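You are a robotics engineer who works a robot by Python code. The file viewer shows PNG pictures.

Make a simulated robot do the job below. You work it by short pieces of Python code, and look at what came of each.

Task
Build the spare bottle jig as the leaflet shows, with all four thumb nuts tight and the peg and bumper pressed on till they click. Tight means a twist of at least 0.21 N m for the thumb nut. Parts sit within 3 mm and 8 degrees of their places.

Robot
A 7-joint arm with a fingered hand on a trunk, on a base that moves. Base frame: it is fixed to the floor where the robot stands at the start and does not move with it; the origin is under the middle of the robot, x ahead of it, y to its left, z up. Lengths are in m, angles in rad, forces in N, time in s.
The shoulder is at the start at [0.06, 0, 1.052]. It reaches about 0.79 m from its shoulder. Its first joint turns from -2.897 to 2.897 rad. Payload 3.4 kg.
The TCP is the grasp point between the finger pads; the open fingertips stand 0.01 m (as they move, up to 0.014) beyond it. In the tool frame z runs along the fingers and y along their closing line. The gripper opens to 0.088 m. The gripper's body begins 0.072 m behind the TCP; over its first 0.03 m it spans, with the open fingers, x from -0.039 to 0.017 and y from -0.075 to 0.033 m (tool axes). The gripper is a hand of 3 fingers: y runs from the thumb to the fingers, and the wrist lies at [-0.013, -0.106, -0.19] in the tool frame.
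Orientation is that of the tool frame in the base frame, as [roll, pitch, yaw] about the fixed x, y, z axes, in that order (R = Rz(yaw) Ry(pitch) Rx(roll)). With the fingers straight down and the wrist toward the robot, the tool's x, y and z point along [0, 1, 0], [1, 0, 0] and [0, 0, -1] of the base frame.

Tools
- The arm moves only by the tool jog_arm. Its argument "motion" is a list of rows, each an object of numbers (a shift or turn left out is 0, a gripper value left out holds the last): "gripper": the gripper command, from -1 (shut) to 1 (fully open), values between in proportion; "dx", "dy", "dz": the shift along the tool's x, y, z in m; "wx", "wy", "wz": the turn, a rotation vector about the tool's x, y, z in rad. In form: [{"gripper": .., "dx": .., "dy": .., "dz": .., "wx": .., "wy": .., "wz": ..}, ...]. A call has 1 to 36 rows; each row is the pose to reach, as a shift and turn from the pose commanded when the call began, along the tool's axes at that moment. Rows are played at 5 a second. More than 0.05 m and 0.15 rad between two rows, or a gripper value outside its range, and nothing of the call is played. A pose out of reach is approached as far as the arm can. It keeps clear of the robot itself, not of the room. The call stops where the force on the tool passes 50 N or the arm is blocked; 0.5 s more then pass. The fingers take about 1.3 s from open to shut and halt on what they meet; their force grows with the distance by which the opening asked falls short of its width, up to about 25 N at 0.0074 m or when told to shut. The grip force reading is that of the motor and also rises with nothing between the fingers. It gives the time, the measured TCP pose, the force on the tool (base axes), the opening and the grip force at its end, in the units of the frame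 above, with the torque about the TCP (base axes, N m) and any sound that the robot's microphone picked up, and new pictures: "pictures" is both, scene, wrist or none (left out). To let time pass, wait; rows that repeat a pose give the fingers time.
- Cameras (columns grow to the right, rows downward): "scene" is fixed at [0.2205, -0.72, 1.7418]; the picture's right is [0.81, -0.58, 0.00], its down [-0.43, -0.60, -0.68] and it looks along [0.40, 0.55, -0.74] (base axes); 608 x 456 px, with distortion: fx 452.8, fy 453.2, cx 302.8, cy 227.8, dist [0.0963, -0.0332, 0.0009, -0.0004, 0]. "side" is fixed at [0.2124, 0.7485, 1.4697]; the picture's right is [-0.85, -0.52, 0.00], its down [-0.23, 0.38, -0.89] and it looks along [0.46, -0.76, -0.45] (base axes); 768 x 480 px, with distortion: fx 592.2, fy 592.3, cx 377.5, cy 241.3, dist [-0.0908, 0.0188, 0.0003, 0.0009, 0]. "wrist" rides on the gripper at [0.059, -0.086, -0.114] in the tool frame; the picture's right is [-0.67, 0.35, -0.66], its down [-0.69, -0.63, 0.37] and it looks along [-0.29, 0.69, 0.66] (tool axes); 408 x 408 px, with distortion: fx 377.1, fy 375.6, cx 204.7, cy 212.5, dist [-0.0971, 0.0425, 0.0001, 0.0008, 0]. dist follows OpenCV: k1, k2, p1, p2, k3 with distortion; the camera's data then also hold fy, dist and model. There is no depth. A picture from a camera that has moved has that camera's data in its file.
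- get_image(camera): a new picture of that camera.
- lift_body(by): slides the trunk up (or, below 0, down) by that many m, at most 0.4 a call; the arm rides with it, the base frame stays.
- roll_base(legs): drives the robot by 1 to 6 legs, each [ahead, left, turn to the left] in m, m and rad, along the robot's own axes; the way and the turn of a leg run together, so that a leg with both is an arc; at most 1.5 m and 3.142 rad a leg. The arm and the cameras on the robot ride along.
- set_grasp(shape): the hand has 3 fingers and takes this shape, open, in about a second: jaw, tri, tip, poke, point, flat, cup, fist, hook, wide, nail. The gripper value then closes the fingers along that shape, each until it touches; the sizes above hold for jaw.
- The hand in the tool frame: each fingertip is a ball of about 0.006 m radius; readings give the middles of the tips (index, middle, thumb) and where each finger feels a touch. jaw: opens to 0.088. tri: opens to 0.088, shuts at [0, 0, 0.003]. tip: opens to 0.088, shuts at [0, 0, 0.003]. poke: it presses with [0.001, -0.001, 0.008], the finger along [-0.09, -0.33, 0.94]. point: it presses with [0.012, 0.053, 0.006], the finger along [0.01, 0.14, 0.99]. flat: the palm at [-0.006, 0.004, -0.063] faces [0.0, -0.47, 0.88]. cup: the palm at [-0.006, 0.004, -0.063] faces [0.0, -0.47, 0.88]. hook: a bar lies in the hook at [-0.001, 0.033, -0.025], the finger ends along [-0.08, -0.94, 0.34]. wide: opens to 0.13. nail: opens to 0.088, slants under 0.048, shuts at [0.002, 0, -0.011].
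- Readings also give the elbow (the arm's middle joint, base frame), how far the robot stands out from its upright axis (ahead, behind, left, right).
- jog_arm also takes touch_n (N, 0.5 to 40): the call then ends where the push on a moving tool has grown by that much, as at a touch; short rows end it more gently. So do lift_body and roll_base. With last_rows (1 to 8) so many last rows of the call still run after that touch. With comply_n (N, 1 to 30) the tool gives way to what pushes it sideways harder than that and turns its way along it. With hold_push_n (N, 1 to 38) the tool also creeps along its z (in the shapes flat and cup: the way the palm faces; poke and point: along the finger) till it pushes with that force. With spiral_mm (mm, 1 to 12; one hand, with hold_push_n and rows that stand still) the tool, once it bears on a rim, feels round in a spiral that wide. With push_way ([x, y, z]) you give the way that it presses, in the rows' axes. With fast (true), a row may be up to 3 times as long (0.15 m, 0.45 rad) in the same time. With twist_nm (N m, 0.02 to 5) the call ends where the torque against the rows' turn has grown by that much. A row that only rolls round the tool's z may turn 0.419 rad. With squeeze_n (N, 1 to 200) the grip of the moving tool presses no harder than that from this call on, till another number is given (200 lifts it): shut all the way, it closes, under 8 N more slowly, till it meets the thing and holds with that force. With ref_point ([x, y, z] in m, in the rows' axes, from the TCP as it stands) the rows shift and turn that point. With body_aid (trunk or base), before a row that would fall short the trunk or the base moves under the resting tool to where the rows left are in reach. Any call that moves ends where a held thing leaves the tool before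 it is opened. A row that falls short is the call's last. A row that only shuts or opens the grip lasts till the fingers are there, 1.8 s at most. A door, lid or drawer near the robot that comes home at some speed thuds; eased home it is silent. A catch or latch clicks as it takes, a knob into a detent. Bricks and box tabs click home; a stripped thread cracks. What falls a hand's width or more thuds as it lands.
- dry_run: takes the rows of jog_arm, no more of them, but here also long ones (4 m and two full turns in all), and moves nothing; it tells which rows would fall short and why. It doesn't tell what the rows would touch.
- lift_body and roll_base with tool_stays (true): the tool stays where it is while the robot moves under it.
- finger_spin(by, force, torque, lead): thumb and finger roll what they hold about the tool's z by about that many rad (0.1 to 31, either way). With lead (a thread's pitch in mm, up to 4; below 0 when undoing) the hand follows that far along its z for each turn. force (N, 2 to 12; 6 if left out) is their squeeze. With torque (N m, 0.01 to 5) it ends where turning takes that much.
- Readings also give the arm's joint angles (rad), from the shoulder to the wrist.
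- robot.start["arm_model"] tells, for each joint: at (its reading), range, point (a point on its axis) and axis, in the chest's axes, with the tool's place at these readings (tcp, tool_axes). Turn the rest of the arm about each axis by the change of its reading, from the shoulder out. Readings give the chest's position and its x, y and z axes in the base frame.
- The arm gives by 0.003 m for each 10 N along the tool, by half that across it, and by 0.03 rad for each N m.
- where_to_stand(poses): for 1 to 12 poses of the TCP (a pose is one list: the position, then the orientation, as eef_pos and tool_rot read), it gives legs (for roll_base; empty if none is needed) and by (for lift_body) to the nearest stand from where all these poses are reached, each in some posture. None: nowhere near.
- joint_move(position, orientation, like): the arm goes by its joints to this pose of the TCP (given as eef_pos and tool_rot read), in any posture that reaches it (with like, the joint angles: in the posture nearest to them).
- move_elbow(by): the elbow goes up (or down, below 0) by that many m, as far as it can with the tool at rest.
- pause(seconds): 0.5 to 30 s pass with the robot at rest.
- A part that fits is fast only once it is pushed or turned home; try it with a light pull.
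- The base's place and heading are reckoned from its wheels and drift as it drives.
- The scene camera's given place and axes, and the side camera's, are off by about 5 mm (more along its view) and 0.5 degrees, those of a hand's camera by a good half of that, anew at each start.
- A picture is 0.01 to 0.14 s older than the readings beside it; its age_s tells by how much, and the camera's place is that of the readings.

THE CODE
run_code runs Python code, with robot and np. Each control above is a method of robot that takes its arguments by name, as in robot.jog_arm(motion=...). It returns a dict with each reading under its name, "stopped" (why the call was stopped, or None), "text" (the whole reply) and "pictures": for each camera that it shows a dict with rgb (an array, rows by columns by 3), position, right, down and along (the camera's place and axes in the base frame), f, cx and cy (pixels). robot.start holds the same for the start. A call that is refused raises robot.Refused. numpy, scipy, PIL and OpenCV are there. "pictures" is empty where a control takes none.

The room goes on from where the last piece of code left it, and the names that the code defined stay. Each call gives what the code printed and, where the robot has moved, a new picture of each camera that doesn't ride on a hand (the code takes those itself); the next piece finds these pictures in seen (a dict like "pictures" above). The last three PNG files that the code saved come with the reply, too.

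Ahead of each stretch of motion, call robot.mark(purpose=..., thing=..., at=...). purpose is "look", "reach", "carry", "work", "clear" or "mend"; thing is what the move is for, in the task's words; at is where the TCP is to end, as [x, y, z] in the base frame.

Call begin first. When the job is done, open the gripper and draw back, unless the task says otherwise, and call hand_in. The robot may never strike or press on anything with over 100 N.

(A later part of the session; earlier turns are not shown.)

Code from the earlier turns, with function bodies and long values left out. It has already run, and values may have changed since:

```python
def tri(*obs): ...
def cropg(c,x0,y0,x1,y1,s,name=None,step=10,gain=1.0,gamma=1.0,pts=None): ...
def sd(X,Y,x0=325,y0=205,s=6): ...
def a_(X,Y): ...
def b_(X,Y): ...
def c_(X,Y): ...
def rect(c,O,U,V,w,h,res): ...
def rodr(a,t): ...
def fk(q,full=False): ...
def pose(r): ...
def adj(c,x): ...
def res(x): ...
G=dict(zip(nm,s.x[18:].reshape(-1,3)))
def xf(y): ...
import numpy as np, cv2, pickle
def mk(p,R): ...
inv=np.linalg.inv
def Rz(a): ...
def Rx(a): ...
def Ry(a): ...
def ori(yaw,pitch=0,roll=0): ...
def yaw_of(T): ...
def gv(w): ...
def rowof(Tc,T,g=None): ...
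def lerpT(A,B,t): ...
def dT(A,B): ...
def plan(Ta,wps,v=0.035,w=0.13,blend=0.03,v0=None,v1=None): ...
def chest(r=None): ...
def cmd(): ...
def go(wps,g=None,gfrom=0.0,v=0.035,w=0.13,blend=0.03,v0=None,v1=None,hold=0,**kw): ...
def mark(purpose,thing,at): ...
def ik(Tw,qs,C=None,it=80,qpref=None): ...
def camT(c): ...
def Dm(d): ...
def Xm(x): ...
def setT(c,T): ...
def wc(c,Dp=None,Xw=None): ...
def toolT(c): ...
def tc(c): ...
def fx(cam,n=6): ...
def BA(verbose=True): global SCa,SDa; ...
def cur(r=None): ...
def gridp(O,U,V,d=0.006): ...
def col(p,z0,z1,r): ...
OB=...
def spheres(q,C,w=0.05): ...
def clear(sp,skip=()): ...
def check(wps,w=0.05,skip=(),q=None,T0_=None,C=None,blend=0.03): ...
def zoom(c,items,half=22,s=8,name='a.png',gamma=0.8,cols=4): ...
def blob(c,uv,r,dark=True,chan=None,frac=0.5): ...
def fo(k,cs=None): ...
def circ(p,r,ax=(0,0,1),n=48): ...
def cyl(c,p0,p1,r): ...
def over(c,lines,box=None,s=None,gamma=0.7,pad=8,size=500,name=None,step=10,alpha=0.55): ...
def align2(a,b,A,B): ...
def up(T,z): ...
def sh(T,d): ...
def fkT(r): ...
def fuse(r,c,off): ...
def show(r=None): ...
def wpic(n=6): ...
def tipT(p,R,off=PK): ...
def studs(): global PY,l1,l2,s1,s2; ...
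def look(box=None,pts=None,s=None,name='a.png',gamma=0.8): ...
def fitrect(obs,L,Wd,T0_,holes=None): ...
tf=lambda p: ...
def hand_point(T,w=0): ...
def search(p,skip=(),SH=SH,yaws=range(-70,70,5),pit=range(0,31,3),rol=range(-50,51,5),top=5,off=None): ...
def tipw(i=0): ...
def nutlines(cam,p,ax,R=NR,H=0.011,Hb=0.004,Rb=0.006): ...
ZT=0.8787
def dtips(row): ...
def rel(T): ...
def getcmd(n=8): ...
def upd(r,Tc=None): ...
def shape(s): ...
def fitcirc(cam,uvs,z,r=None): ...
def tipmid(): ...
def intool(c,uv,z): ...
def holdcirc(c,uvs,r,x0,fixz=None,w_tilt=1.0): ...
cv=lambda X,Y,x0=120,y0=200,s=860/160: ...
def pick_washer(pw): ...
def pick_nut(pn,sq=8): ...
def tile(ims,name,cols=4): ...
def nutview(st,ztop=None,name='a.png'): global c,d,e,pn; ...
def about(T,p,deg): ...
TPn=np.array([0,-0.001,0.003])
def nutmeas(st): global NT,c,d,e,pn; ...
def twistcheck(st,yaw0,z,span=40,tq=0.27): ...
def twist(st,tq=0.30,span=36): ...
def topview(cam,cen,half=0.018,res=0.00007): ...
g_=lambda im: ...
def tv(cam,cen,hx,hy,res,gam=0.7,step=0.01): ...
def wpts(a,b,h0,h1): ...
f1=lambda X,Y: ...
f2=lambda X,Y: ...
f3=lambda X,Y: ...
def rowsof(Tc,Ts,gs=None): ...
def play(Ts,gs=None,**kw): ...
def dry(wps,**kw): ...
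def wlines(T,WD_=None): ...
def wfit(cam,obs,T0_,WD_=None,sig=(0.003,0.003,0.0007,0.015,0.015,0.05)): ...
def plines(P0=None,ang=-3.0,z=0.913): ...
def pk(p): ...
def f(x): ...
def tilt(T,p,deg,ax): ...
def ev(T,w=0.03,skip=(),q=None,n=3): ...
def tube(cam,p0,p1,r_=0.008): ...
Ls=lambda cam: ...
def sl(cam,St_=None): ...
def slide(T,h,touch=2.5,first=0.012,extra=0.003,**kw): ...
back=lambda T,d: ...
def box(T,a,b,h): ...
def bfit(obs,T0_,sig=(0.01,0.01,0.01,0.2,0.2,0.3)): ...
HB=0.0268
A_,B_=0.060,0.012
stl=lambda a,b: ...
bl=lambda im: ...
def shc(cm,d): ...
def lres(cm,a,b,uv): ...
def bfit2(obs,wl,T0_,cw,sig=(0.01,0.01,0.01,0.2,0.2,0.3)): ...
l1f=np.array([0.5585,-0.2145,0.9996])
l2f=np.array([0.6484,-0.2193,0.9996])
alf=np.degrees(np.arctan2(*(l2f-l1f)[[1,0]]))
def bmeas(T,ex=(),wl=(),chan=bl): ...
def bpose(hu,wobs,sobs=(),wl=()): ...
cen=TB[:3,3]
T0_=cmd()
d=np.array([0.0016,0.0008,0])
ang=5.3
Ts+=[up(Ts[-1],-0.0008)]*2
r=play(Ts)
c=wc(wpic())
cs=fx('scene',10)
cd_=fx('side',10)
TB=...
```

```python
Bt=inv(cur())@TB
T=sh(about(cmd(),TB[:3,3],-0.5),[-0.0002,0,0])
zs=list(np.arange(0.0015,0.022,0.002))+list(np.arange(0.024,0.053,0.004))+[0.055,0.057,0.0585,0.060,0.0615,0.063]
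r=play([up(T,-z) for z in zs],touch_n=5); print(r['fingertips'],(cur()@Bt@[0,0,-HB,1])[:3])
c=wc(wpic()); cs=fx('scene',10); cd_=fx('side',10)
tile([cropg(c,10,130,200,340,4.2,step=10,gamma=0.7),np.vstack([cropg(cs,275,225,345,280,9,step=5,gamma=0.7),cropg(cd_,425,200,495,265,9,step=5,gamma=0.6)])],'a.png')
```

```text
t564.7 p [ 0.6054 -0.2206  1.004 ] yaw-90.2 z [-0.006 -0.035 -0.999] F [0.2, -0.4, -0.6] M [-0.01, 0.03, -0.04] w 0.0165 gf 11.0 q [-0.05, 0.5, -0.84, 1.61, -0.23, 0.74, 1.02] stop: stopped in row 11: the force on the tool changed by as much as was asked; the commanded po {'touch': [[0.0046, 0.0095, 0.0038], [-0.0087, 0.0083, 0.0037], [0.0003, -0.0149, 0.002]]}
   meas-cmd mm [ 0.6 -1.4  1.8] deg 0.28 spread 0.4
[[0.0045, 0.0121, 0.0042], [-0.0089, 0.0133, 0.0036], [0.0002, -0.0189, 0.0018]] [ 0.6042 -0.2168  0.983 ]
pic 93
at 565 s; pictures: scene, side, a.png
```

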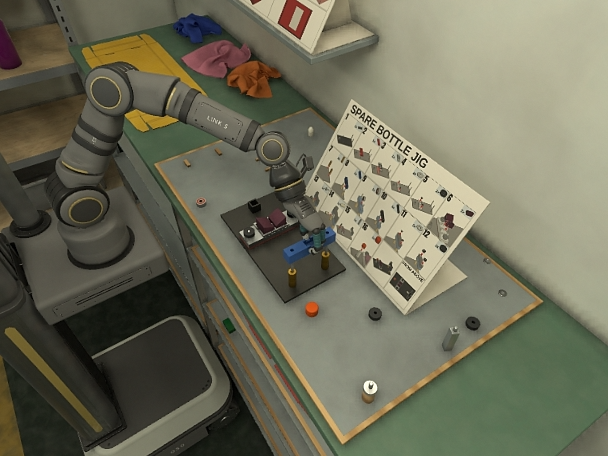

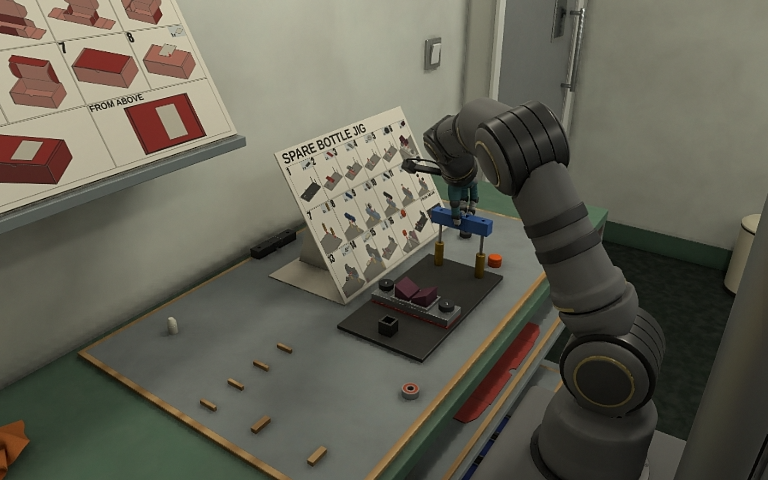

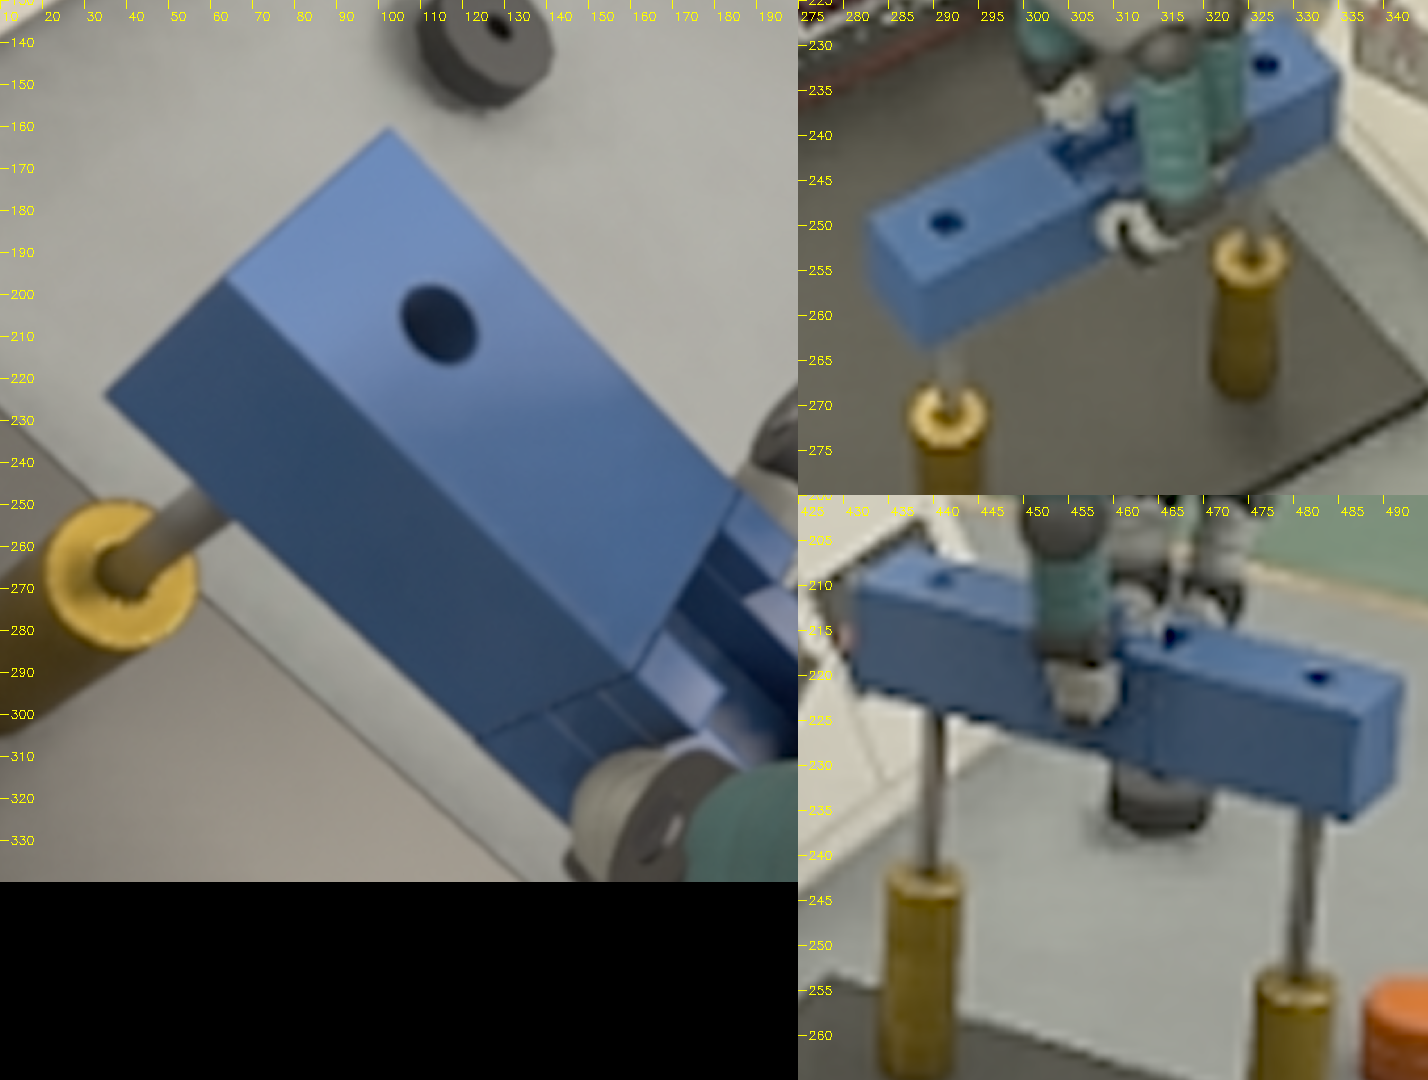

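```python
TB=bpose([(291.4,249.6),(326.9,232.1),(441.0,209.4),(482.8,220.2),(114.7,207.3)],[((A_,-B_,0),(102.5,159.8)),((A_,B_,0),(63.3,195.5)),((A_,B_,-HB),(34.7,224)),((0.0135,B_,0),(161,290.5)),((0.0135,B_,-HB),(123.8,305.5)),((0.0135,-B_,0),(187,246))],[((-A_,B_,-HB),(486,236.7))],[(60,250.5),(44,262.3)])
```

```text
res [ 1.  -0.2  0.  -0.8  2.1  0.8 -1.3  0.3  0.9 -0.5  1.2 -0.7 -0.9  0.9 -0.7  1.  -0.3  0.  -1.8  0.1  0.9 -0.3  1.4  1.1 -0.5  0.1  0.1  0.   0.1
 -0.1  0.2  0.   0.1  1.6  0.4] x [ 0.0006  0.0001  0.0007 -0.0186  0.0396  0.0042  0.0001  0.0016  0.0004]
bottom hole - stud [  0.2753   0.0597 -15.9601]
bottom hole - stud [  0.2725  -0.5689 -15.6715]
[0.0045 0.0275 0.9996] -2.656567601318021
[[ 0.9991  0.0419 -0.002  -0.0017]
 [ 0.0419 -0.9991  0.0076 -0.0039]
 [-0.0017 -0.0076 -1.     -0.0067]
 [ 0.      0.      0.      1.    ]]
at 565 s; pictures: none, as the robot has not moved
```

```python
Bt=inv(cur())@TB; T0_=cmd(); pb=(TB@[0,0,-HB,1])[:3]
T=sh(about(tilt(T0_,pb,1.4,[1,0,0]),pb,-0.3),[-0.0006,0.0004,0])
print(T[:3,2])
zs=[0,0.0015,0.003,0.005,0.0075,0.0105,0.014,0.018,0.022,0.026,0.030,0.034,0.037,0.0395,0.0415,0.043,0.0445,0.046]
r=play([up(T0_,0.002),up(T,0.0028),up(T,0.0025),up(T,0.0013)]+[up(T,-z) for z in zs],touch_n=5.5); print(r['fingertips'],(cur()@Bt@[0,0,-HB,1])[:3])
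c=wc(wpic()); cs=fx('scene',10); cd_=fx('side',10)
tile([cropg(c,10,130,200,340,4.2,step=10,gamma=0.7),np.vstack([cropg(cs,275,225,345,280,9,step=5,gamma=0.7),cropg(cd_,425,200,495,265,9,step=5,gamma=0.6)])],'a.png')
```

```text
[-0.0048 -0.0096 -0.9999]
t566.8 p [ 0.6042 -0.2216  1.0048] yaw-90.3 z [-0.004 -0.014 -1.   ] F [1.3, -0.5, 0.3] M [-0.07, -0.02, -0.01] w 0.0165 gf 11.1 q [-0.03, 0.5, -0.82, 1.6, -0.2, 0.76, 1.0] stop: stopped in row 8: the force on the tool changed by as much as was asked; the commanded pos {'touch': [[0.0054, 0.0092, 0.0038], [-0.0084, 0.0088, 0.0039], [-0.0003, -0.0148, 0.0024]]}
   meas-cmd mm [ 0.1 -2.2  2.5] deg 0.36 spread 0.4
[[0.0045, 0.0121, 0.0042], [-0.0089, 0.0133, 0.0036], [0.0002, -0.0189, 0.0018]] [ 0.6025 -0.2177  0.9847]
pic 94
at 567 s; pictures: scene, side, a.png
```

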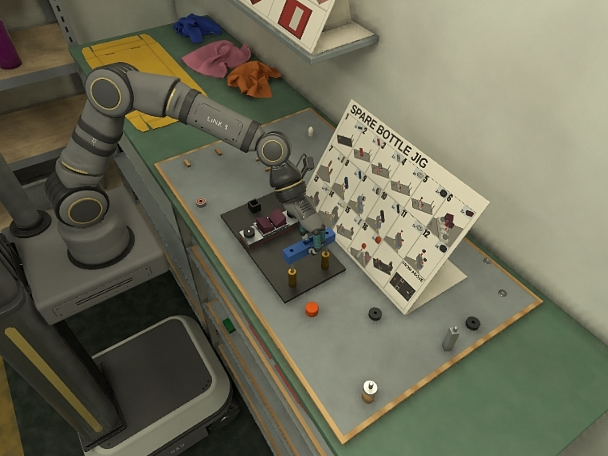

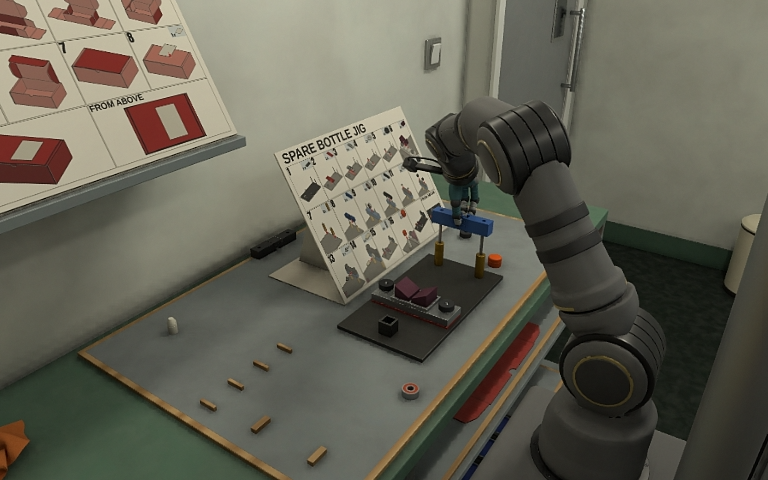

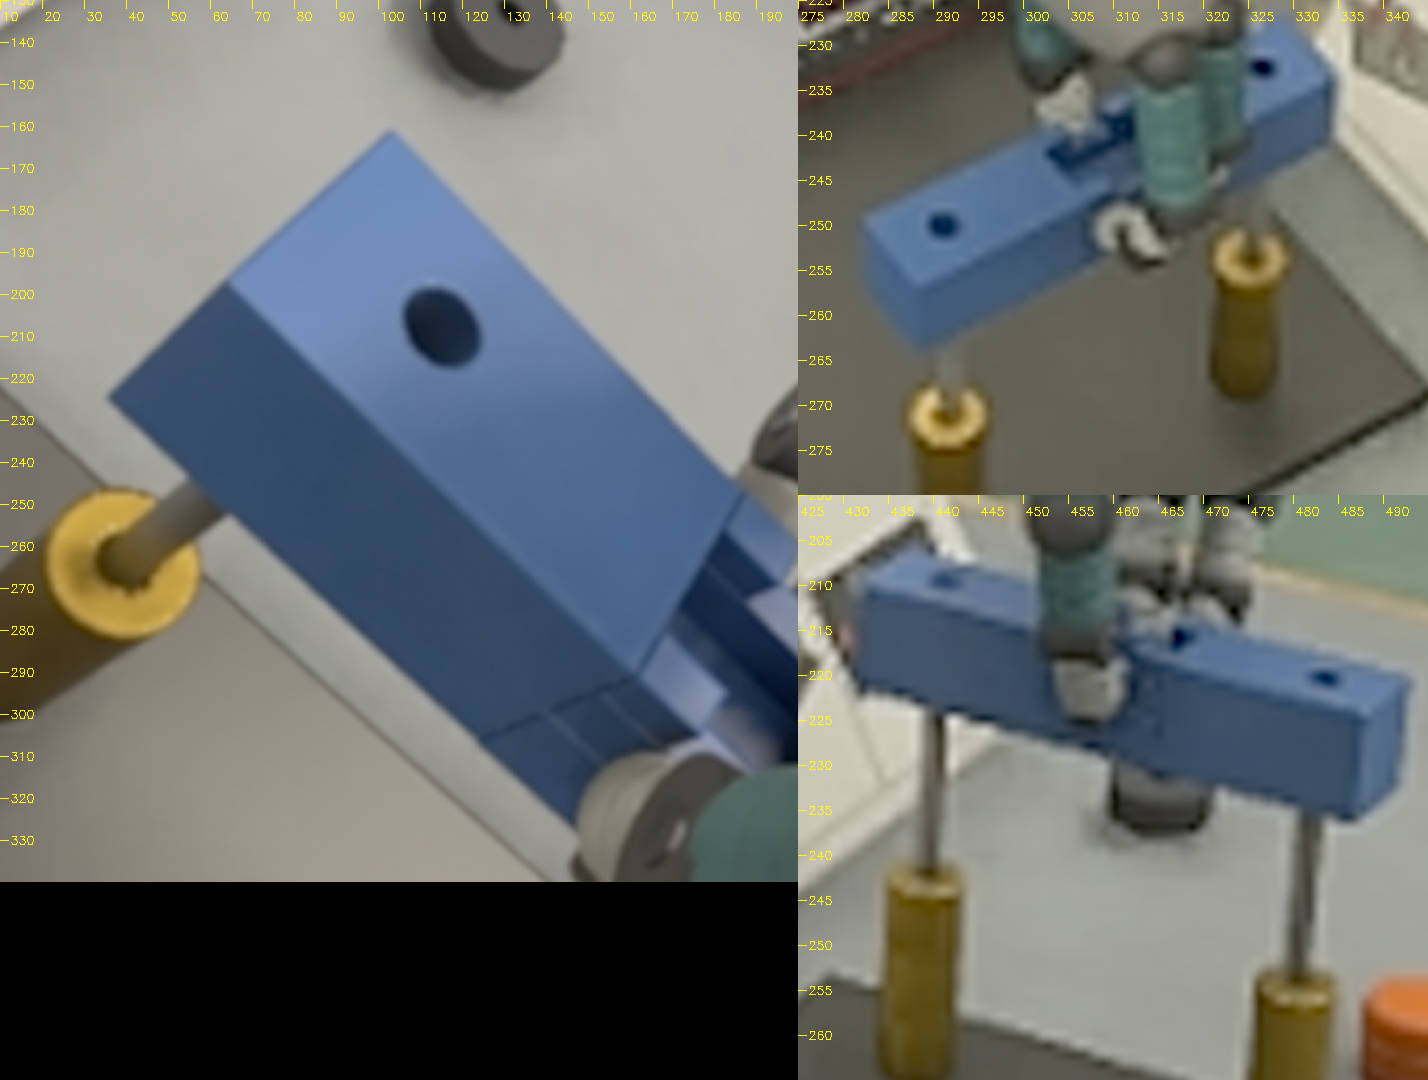

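```python
TB=bpose([(291.2,250.0),(326.5,232.4),(441.4,209.4),(483.7,220.3),(115.3,207.8)],[((A_,-B_,0),(103.3,160.3)),((A_,B_,0),(64.0,196.8)),((A_,B_,-HB),(35.3,224.5)),((0.0135,B_,0),(161.7,290.7)),((0.0135,B_,-HB),(123.8,305.7)),((0.0135,-B_,0),(187.5,246.5))],[((-A_,B_,-HB),(486.3,236.8))],[(59,248.3),(44,259.7)])
```

```text
res [ 0.8 -0.3 -0.1 -0.4  2.9 -0.3 -0.2  0.2  0.7 -0.3  0.9 -0.4 -0.8  0.3 -0.6  1.1 -0.6  0.3 -1.2  0.2  0.7 -0.3  2.   1.1 -0.3 -0.  -0.   0.1 -0.1
 -0.   0.  -0.   0.4  2.4 -0.3] x [-0.0001  0.0007 -0.0009 -0.0009  0.0003 -0.0001  0.0004  0.0024 -0.0003]
bottom hole - stud [ -1.0066   0.1224 -15.8928]
bottom hole - stud [ -1.0052  -0.4093 -15.7486]
[0.002  0.0075 1.    ] -2.718309799405862
[[ 0.9991  0.0419 -0.0017 -0.0017]
 [ 0.0419 -0.9991  0.0067 -0.0046]
 [-0.0014 -0.0068 -1.     -0.0058]
 [ 0.      0.      0.      1.    ]]
at 567 s; pictures: none, as the robot has not moved
```

```python
Bt=inv(cur())@TB; T0_=cmd(); pb=(TB@[0,0,-HB,1])[:3]
T=sh(T0_,[0.0011,0.0002,0.0009])
Ts=[up(T0_,0.0012),up(T,0.0003),T]
for k in range(10):
    a=np.pi/2+k*2*np.pi/7; rr=0.0011*min(1,(10-k)/3)
    Ts.append(sh(T,[rr*np.cos(a)*0.6,rr*np.sin(a)*1.1,-0.00015*k]))
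zs=[0.003,0.005,0.0075,0.0105,0.014,0.018,0.022,0.026,0.030,0.034,0.0375,0.040,0.042,0.0435,0.045,0.0465,0.048]
r=play(Ts+[up(T,-z) for z in zs],touch_n=5.5); print(r['fingertips'],(cur()@Bt@[0,0,-HB,1])[:3])
c=wc(wpic()); cs=fx('scene',10); cd_=fx('side',10)
tile([cropg(c,10,130,200,340,4.2,step=10,gamma=0.7),np.vstack([cropg(cs,275,225,345,280,9,step=5,gamma=0.7),cropg(cd_,425,200,495,265,9,step=5,gamma=0.6)])],'a.png')
```

```text
t570.8 p [ 0.6043 -0.2214  1.0009] yaw-90.3 z [-0.003 -0.014 -1.   ] F [-1.6, -0.3, 0.5] M [0.03, -0.03, -0.04] w 0.0168 gf 10.7 q [-0.03, 0.5, -0.82, 1.6, -0.2, 0.75, 1.0] stop: stopped in row 18: the force on the tool changed by as much as was asked; the commanded po {'touch': [[0.0052, 0.0091, 0.0031], [-0.0088, 0.0076, 0.0044], [-0.0001, -0.0156, 0.0026]]}
   meas-cmd mm [-0.8 -2.6  2. ] deg 0.30 spread 0.5
[[0.0044, 0.0124, 0.0028], [-0.0089, 0.0133, 0.0036], [0.0002, -0.0189, 0.0018]] [ 0.6026 -0.2168  0.9798]
pic 95
at 571 s; pictures: scene, side, a.png
```

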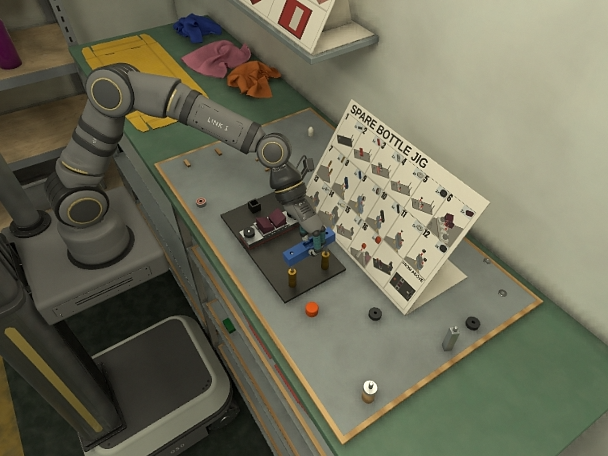

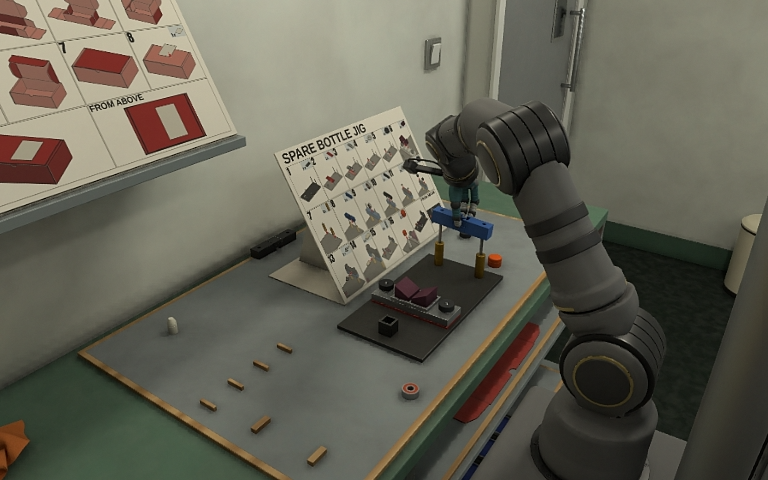

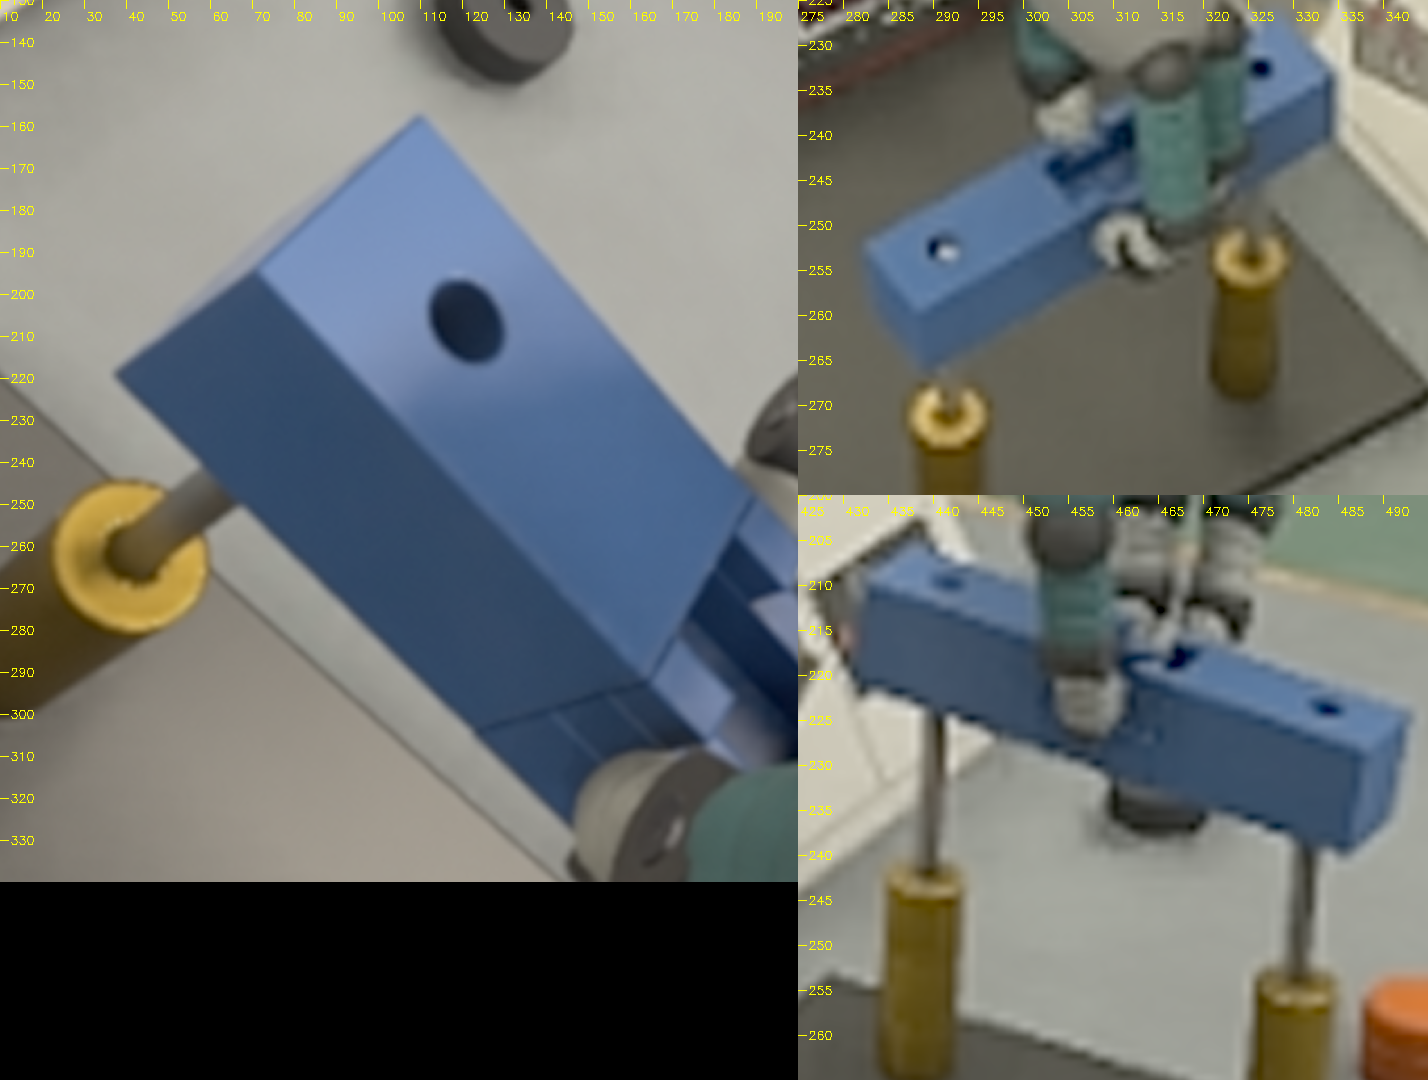

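```python
def bpose2(hu,wobs,sobs=(),wl=(),fix=()):
    hs=[np.array(hu[0]) if 0 in fix else blob(cs,hu[0],2.5,chan=bl)[0],np.array(hu[1]) if 1 in fix else blob(cs,hu[1],2.5,chan=bl)[0],blob(cd_,hu[2],2.0,chan=bl)[0],blob(cd_,hu[3],2.0,chan=bl)[0],blob(c,hu[4],13,chan=bl)[0]]
    obs=[(c,(0.045,0,0),hs[4],0.5),(cs,(-0.045,0,0),hs[0],0.3),(cs,(0.045,0,0),hs[1],0.3),(cd_,(0.045,0,0),hs[2],0.3),(cd_,(-0.045,0,0),hs[3],0.3)]+[(c,p,uv,0.9) for p,uv in wobs]+[(cd_,p,uv,0.5) for p,uv in sobs]
    TB,dc=bfit2(obs,[(l2f,uv,0.6) for uv in wl],cur()@Bt,c)
    for s_,st in((1,l2f),(-1,l1f)): print('bottom hole - stud',((TB@[s_*0.045,0,-HB,1])[:3]-st)*1000,'top',((TB@[s_*0.045,0,0,1])[:3]-st)*1000)
    print(TB[:3,2],np.degrees(np.arctan2(TB[1,0],TB[0,0]))); return TB
TB=bpose2([(291.1,252.4),(326.3,232.5),(441.7,209.6),(483.8,223.6),(121.2,206.5)],[((A_,-B_,0),(110,156.8)),((A_,B_,0),(71.2,194)),((A_,B_,-HB),(37,219)),((0.0135,B_,0),(164.5,292.2)),((0.0135,B_,-HB),(123,304.2)),((0.0135,-B_,0),(190.3,248))],[((-A_,B_,-HB),(486,240.3))],[(62,246),(46,257.7)],fix=(0,1))
```

```text
res [ 0.8 -0.3 -0.2 -0.4 -0.4  0.8 -0.   0.   0.8 -0.6  1.2 -0.3 -1.1  0.1 -0.8  0.9 -0.6  0.1 -1.5 -0.1  0.5 -0.9  0.9  0.9  0.   0.9 -0.1 -0.1  0.
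  0.  -0.4 -0.   0.1  1.3  0.1] x [-0.0009 -0.0008  0.0005  0.0018 -0.0704 -0.0005  0.0001  0.0013  0.0001]
bottom hole - stud [ -0.0132  -0.4886 -16.1254] top [-1.8581 -0.2568 10.6101]
bottom hole - stud [  0.2031  -1.0381 -22.3511] top [-1.6418 -0.8062  4.3843]
[-0.0688  0.0087  0.9976] -2.713515558923467
at 571 s; pictures: none, as the robot has not moved
```

```python
Bt=inv(cur())@TB; T0_=cmd(); pn=(TB@[-0.045,0,-HB,1])[:3]
T=sh(T0_,[-0.0003,0,0.003])
sw=lambda a,z: up(about(T,pn,a),z)
Ts=[up(T0_,0.0018),T,sw(0.8,0),sw(1.6,-0.0003),sw(1.6,-0.0008),sw(0.8,-0.0012),sw(0,-0.0015),sw(-0.8,-0.0017),sw(-1.6,-0.0019),sw(-1.6,-0.0021),sw(-0.8,-0.0024),sw(0,-0.0027),sw(0.8,-0.003),sw(1.3,-0.0034),sw(0.3,-0.004)]
zs=[0.0055,0.0075,0.0105,0.014,0.018,0.022,0.026,0.030,0.034,0.0375,0.040,0.042,0.0435,0.045,0.0465,0.048]
r=play(Ts+[up(T,-z) for z in zs],touch_n=5.5); print(r['fingertips'],(cur()@Bt@[0,0,-HB,1])[:3])
c=wc(wpic()); cs=fx('scene',10); cd_=fx('side',10)
tile([cropg(c,10,130,200,340,4.2,step=10,gamma=0.7),np.vstack([cropg(cs,275,225,345,280,9,step=5,gamma=0.7),cropg(cd_,425,200,495,265,9,step=5,gamma=0.6)])],'a.png')
```

```text
t574.8 p [ 0.6045 -0.2205  1.0006] yaw-90.1 z [-0.001 -0.012 -1.   ] F [-2.9, -1.2, -0.1] M [-0.01, 0.0, -0.03] w 0.0175 gf 10.8 q [-0.03, 0.5, -0.82, 1.61, -0.2, 0.75, 1.0] stop: stopped in row 17: the force on the tool changed by as much as was asked; the commanded po {'touch': [[0.0049, 0.0087, 0.003], [-0.0088, 0.009, 0.0042], [0.0008, -0.0154, 0.0028]]}
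   meas-cmd mm [-0.4 -1.7  1.5] deg 0.40 spread 0.7
[[0.0044, 0.0124, 0.0028], [-0.0089, 0.0133, 0.0036], [0.0017, -0.0194, 0.0021]] [ 0.6037 -0.2168  0.9801]
pic 96
at 575 s; pictures: scene, side, a.png
```

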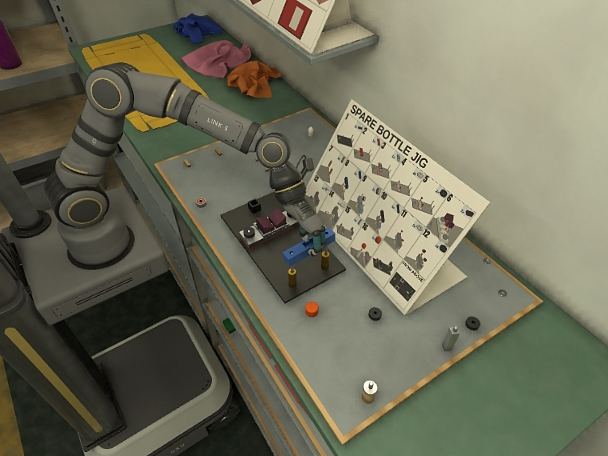

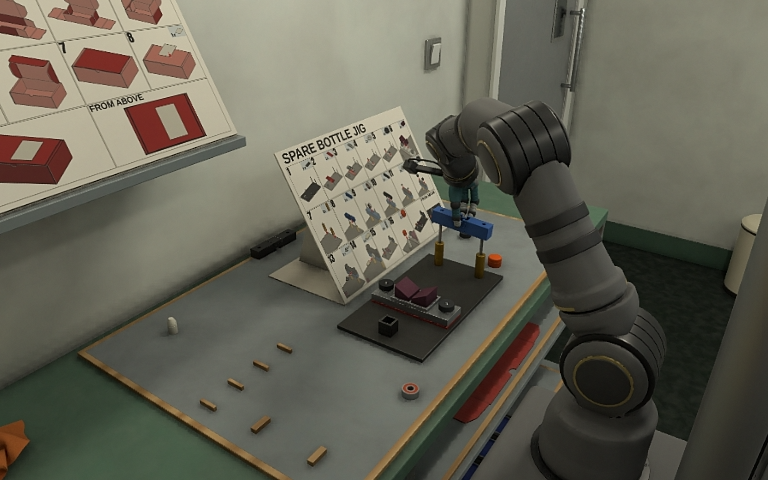

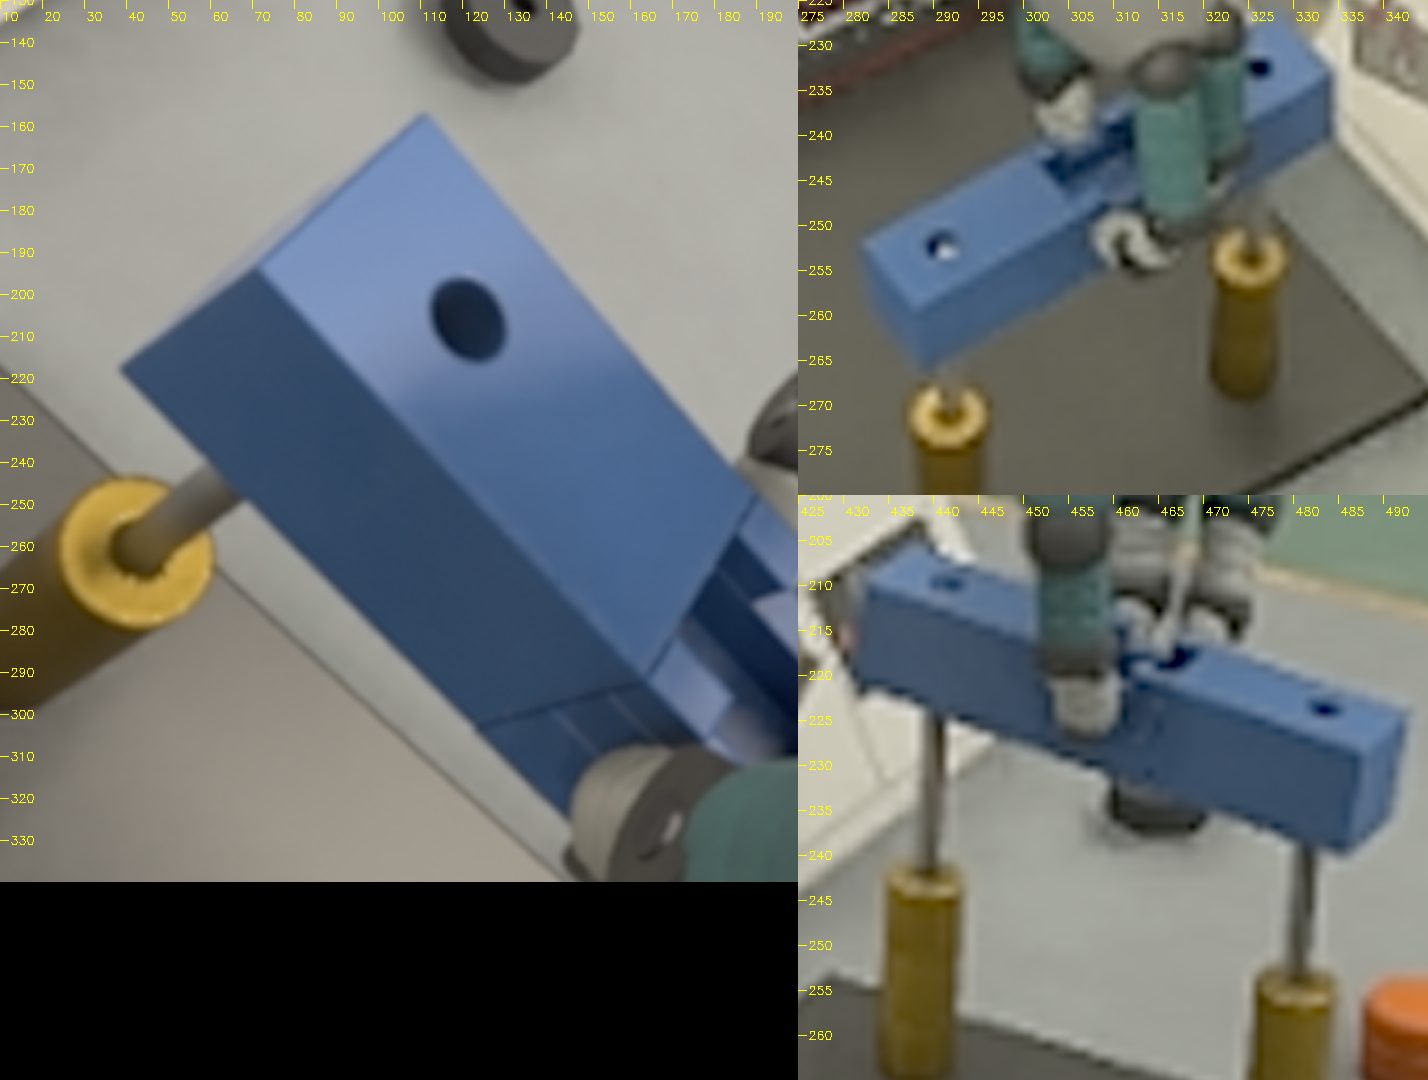

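```python
T0_=cmd(); T=sh(T0_,[-0.0018,0,0.0002])
sw=lambda a,z: up(about(T,pn,a),z)
Ts=[T,sw(-1.5,0),sw(-3,0),sw(-4.2,0),sw(-4.2,-0.0002),sw(-2.5,-0.0003),sw(-1,-0.0004),sw(0.5,-0.0005),sw(2,-0.0006),sw(3.3,-0.0007),sw(4.2,-0.0008),sw(4.2,-0.001),sw(2.5,-0.0012),sw(1,-0.0014),sw(0,-0.0018)]
zs=[0.003,0.005,0.0075,0.0105,0.014,0.018,0.022,0.026,0.030,0.034,0.037,0.039,0.0405,0.042,0.0435,0.045]
r=play(Ts+[sh(T,[min(0.0015,z*0.3),0,-z]) for z in zs],touch_n=8); print(r['fingertips'],(cur()@Bt@[0,0,-HB,1])[:3])
c=wc(wpic()); cs=fx('scene',10); cd_=fx('side',10)
tile([cropg(c,10,130,200,340,4.2,step=10,gamma=0.7),np.vstack([cropg(cs,275,225,345,280,9,step=5,gamma=0.7),cropg(cd_,425,200,495,265,9,step=5,gamma=0.6)])],'a.png')
```

```text
t581.2 p [ 0.6051 -0.2205  0.9578] yaw-90.2 z [-0.005 -0.01  -1.   ] F [-0.4, -0.7, 2.5] M [-0.03, 0.02, -0.01] w 0.0171 gf 11.4 q [-0.01, 0.57, -0.8, 1.66, -0.18, 0.64, 1.04] stop: - {'touch': [[0.0059, 0.0092, 0.0032], [-0.008, 0.0092, 0.0037], [0.0005, -0.0148, 0.002]]}
   meas-cmd mm [ 0.6 -1.7  3.5] deg 0.21 spread 0.7
[[0.0053, 0.0126, 0.0047], [-0.0083, 0.0131, 0.0036], [0.0017, -0.0194, 0.0021]] [ 0.6043 -0.2167  0.9373]
pic 97
at 581 s; pictures: scene, side, a.png
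```

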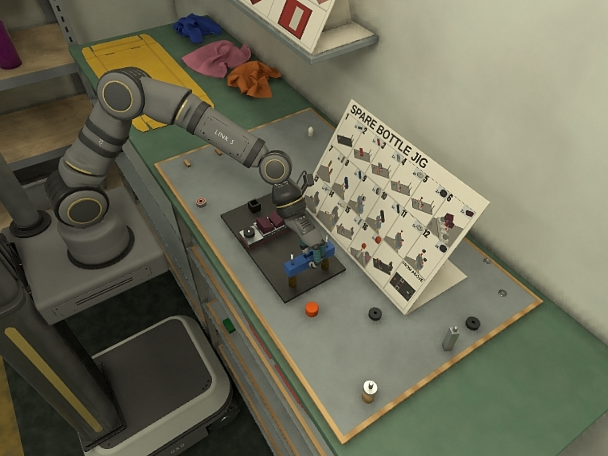

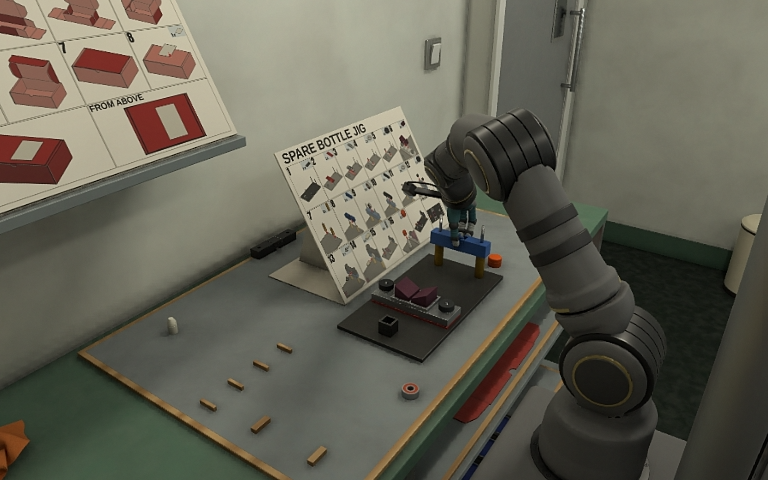

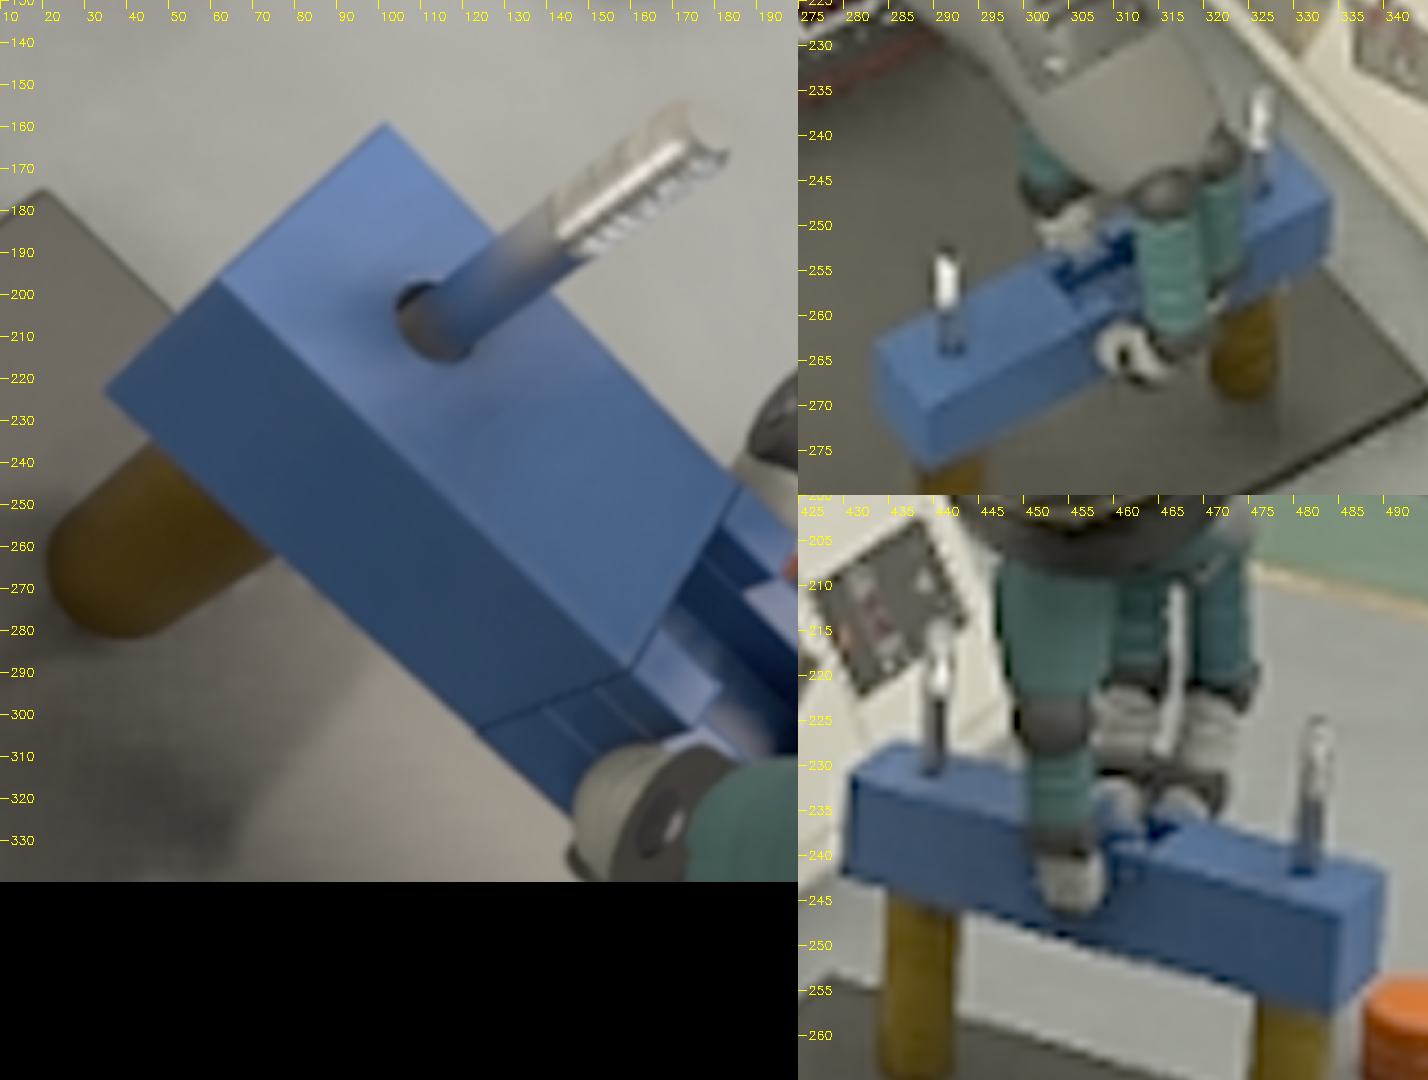

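```python
pbr=np.array(G['bearing'])
def cylb(cam,p,r_,h): return cyl(cam,np.r_[p[:2],ZT],np.r_[p[:2],ZT+h],r_)+[circ(np.r_[p[:2],ZT+h],0.004)]
tile([over(cd_,cylb(cd_,pbr,0.0125,0.012),size=500,pad=6,alpha=0.4),over(cs,cylb(cs,pbr,0.0125,0.012),size=500,pad=6,alpha=0.4),over(wc(53),cylb(wc(53),pbr,0.0125,0.012),size=500,pad=10,alpha=0.4)],'a.png')
def boxpts(T,a,b,h,n=0.006):
    P=np.array([[x,y,z] for x in np.arange(-a,a+1e-6,n) for y in(-b,0,b) for z in(0,-h)]); return P@T[:3,:3].T+T[:3,3]
cH=np.r_[(l1f+l2f)[:2]/2,0.9661]; TH=mk(cH,Rz(alf))
OB['housing']=boxpts(TH,0.06,0.012,0.0268); OB['cradle']=boxpts(mk([0.6115,-0.048,0.935],Rz(-3)),0.033,0.02,0.02)
for yw in (20,40,60,80,100):
    print(yw,ev(tipT(np.r_[pbr[:2],ZT+0.007],ori(yw,0,46),TPn),w=0.04))
print(ev(tipT(cH+[0,0,0.007],ori(alf,0,-44),TPn),w=0.03,skip=('housing',)))
print(ev(tipT(cH+[0,0,0.007],ori(alf,0,-44),TPn),w=0.044,skip=('housing',)))
```

```text
20 e0.0000 L0.277 q[0.26, 0.39, -0.38, 2.39, 1.23, 1.22, -1.72] [(0.016, 'table', 'finger'), (0.056, 's1', 'flange'), (0.06, 'sock', 'palm')]
40 e0.0000 L0.331 q[0.41, 0.49, -0.12, 2.17, 0.94, 1.29, -1.67] [(0.016, 'table', 'finger'), (0.035, 'cradle', 'flange'), (0.035, 's1', 'wrist')]
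60 e0.0000 L0.376 q[0.44, 0.59, 0.03, 1.97, 0.7, 1.39, -1.64] [(0.015, 'sock', 'flange'), (0.016, 'table', 'finger'), (0.024, 'cradle', 'wrist')]
80 e0.0000 L0.410 q[0.4, 0.68, 0.15, 1.8, 0.47, 1.5, -1.65] [(0.013, 'sock', 'flange'), (0.016, 'table', 'finger'), (0.038, 'cradle', 'wrist')]
100 e0.2606 L0.433 q[-0.74, 1.54, -1.42, 1.47, 1.1, 2.0, 2.99] [(-0.03, 'table', 'finger'), (0.02, 'sock', 'thumb'), (0.039, 'cradle', 'cam')]
e0.0000 L0.350 q[-0.29, 0.41, -1.1, 2.09, -1.04, -0.26, 0.3] [(0.008, 'l2', 'finger'), (0.016, 'l1', 'thumb'), (0.075, 's1', 'cam')]
e0.0000 L0.350 q[-0.29, 0.41, -1.1, 2.09, -1.04, -0.26, 0.3] [(0.006, 'l2', 'finger'), (0.013, 'l1', 'thumb'), (0.075, 's1', 'cam')]
at 581 s; pictures: a.png
```

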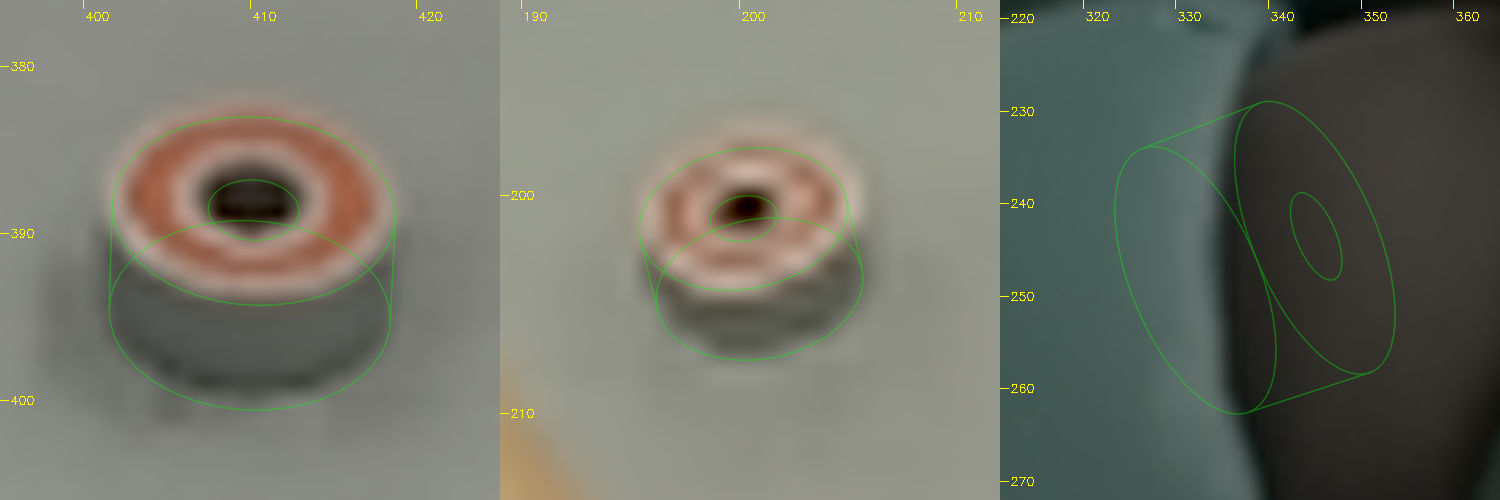

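```python
pb_,e=tri((cd_,np.array([410.0,387.9])),(cs,np.array([200.5,200.6]))); print(pb_,e)
Tc0=cmd()
RP=-46
TgR=tipT(np.r_[pb_[:2],0.8868],ori(-90,0,RP),TPn)
wps=[up(Tc0,0.055),mk([0.58,-0.08,1.02],ori(-90,0,-15)),mk([0.53,0.10,0.965],ori(-90,0,RP+4)),up(TgR,0.03)]
q=check(wps,0.04); q=check([TgR],0.04,q=q,T0_=wps[-1]); dry(wps+[TgR])
TpR=tipT(cH+[0,0,0.007],ori(alf,0,RP+90),TPn)
w2=[up(TgR,0.05),mk([0.55,0.0,1.02],ori(-50,0,0)),up(TpR,0.05),TpR]
q=check(w2,0.03,q=q,T0_=TgR,skip=('housing',))
print(ev(TpR,w=0.036,q=q,n=5))
```

```text
[0.5154 0.1479 0.8917] [array([-0.2, -0.1]), array([-0.1,  0.1])]
rows 16 ikerr 0.0000 q [-0.83  0.64 -0.63  1.82 -0.21  1.59  1.48] [(0.023, 'housing', 'thumb', 0), (0.034, 'l1', 'knuckle', 0), (0.036, 'l2', 'knuckle', 0), (0.047, 'table', 'finger', 15)]
rows 3 ikerr 0.0000 q [-0.81  0.72 -0.6   1.82 -0.18  1.52  1.5 ] [(0.017, 'table', 'finger', 2), (0.073, 'sock', 'finger', 1), (0.129, 'cradle', 'finger', 1), (0.138, 's1', 'finger', 0)]
every row is in reach
fingertips at the last pose, as now bent (base frame): [[0.519, 0.134, 0.883], [0.51, 0.134, 0.892], [0.518, 0.166, 0.887]]
rows 21 ikerr 0.0017 q [-1.64 -1.46 -1.6   0.76 -0.51  1.52 -0.45] [(0.009, 'l2', 'finger', 20), (0.017, 'l1', 'thumb', 19), (0.031, 'table', 'finger', 0), (0.075, 'sock', 'finger', 0)]
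e0.0000 L0.557 q[-1.64, -1.46, -1.61, 0.76, -0.51, 1.52, -0.46] [(0.009, 'l2', 'finger'), (0.015, 'l1', 'thumb'), (0.019, 'housing', 'finger'), (0.104, 'table', 'finger'), (0.112, 'leaf', 'finger')]
at 581 s; pictures: scene, side
```

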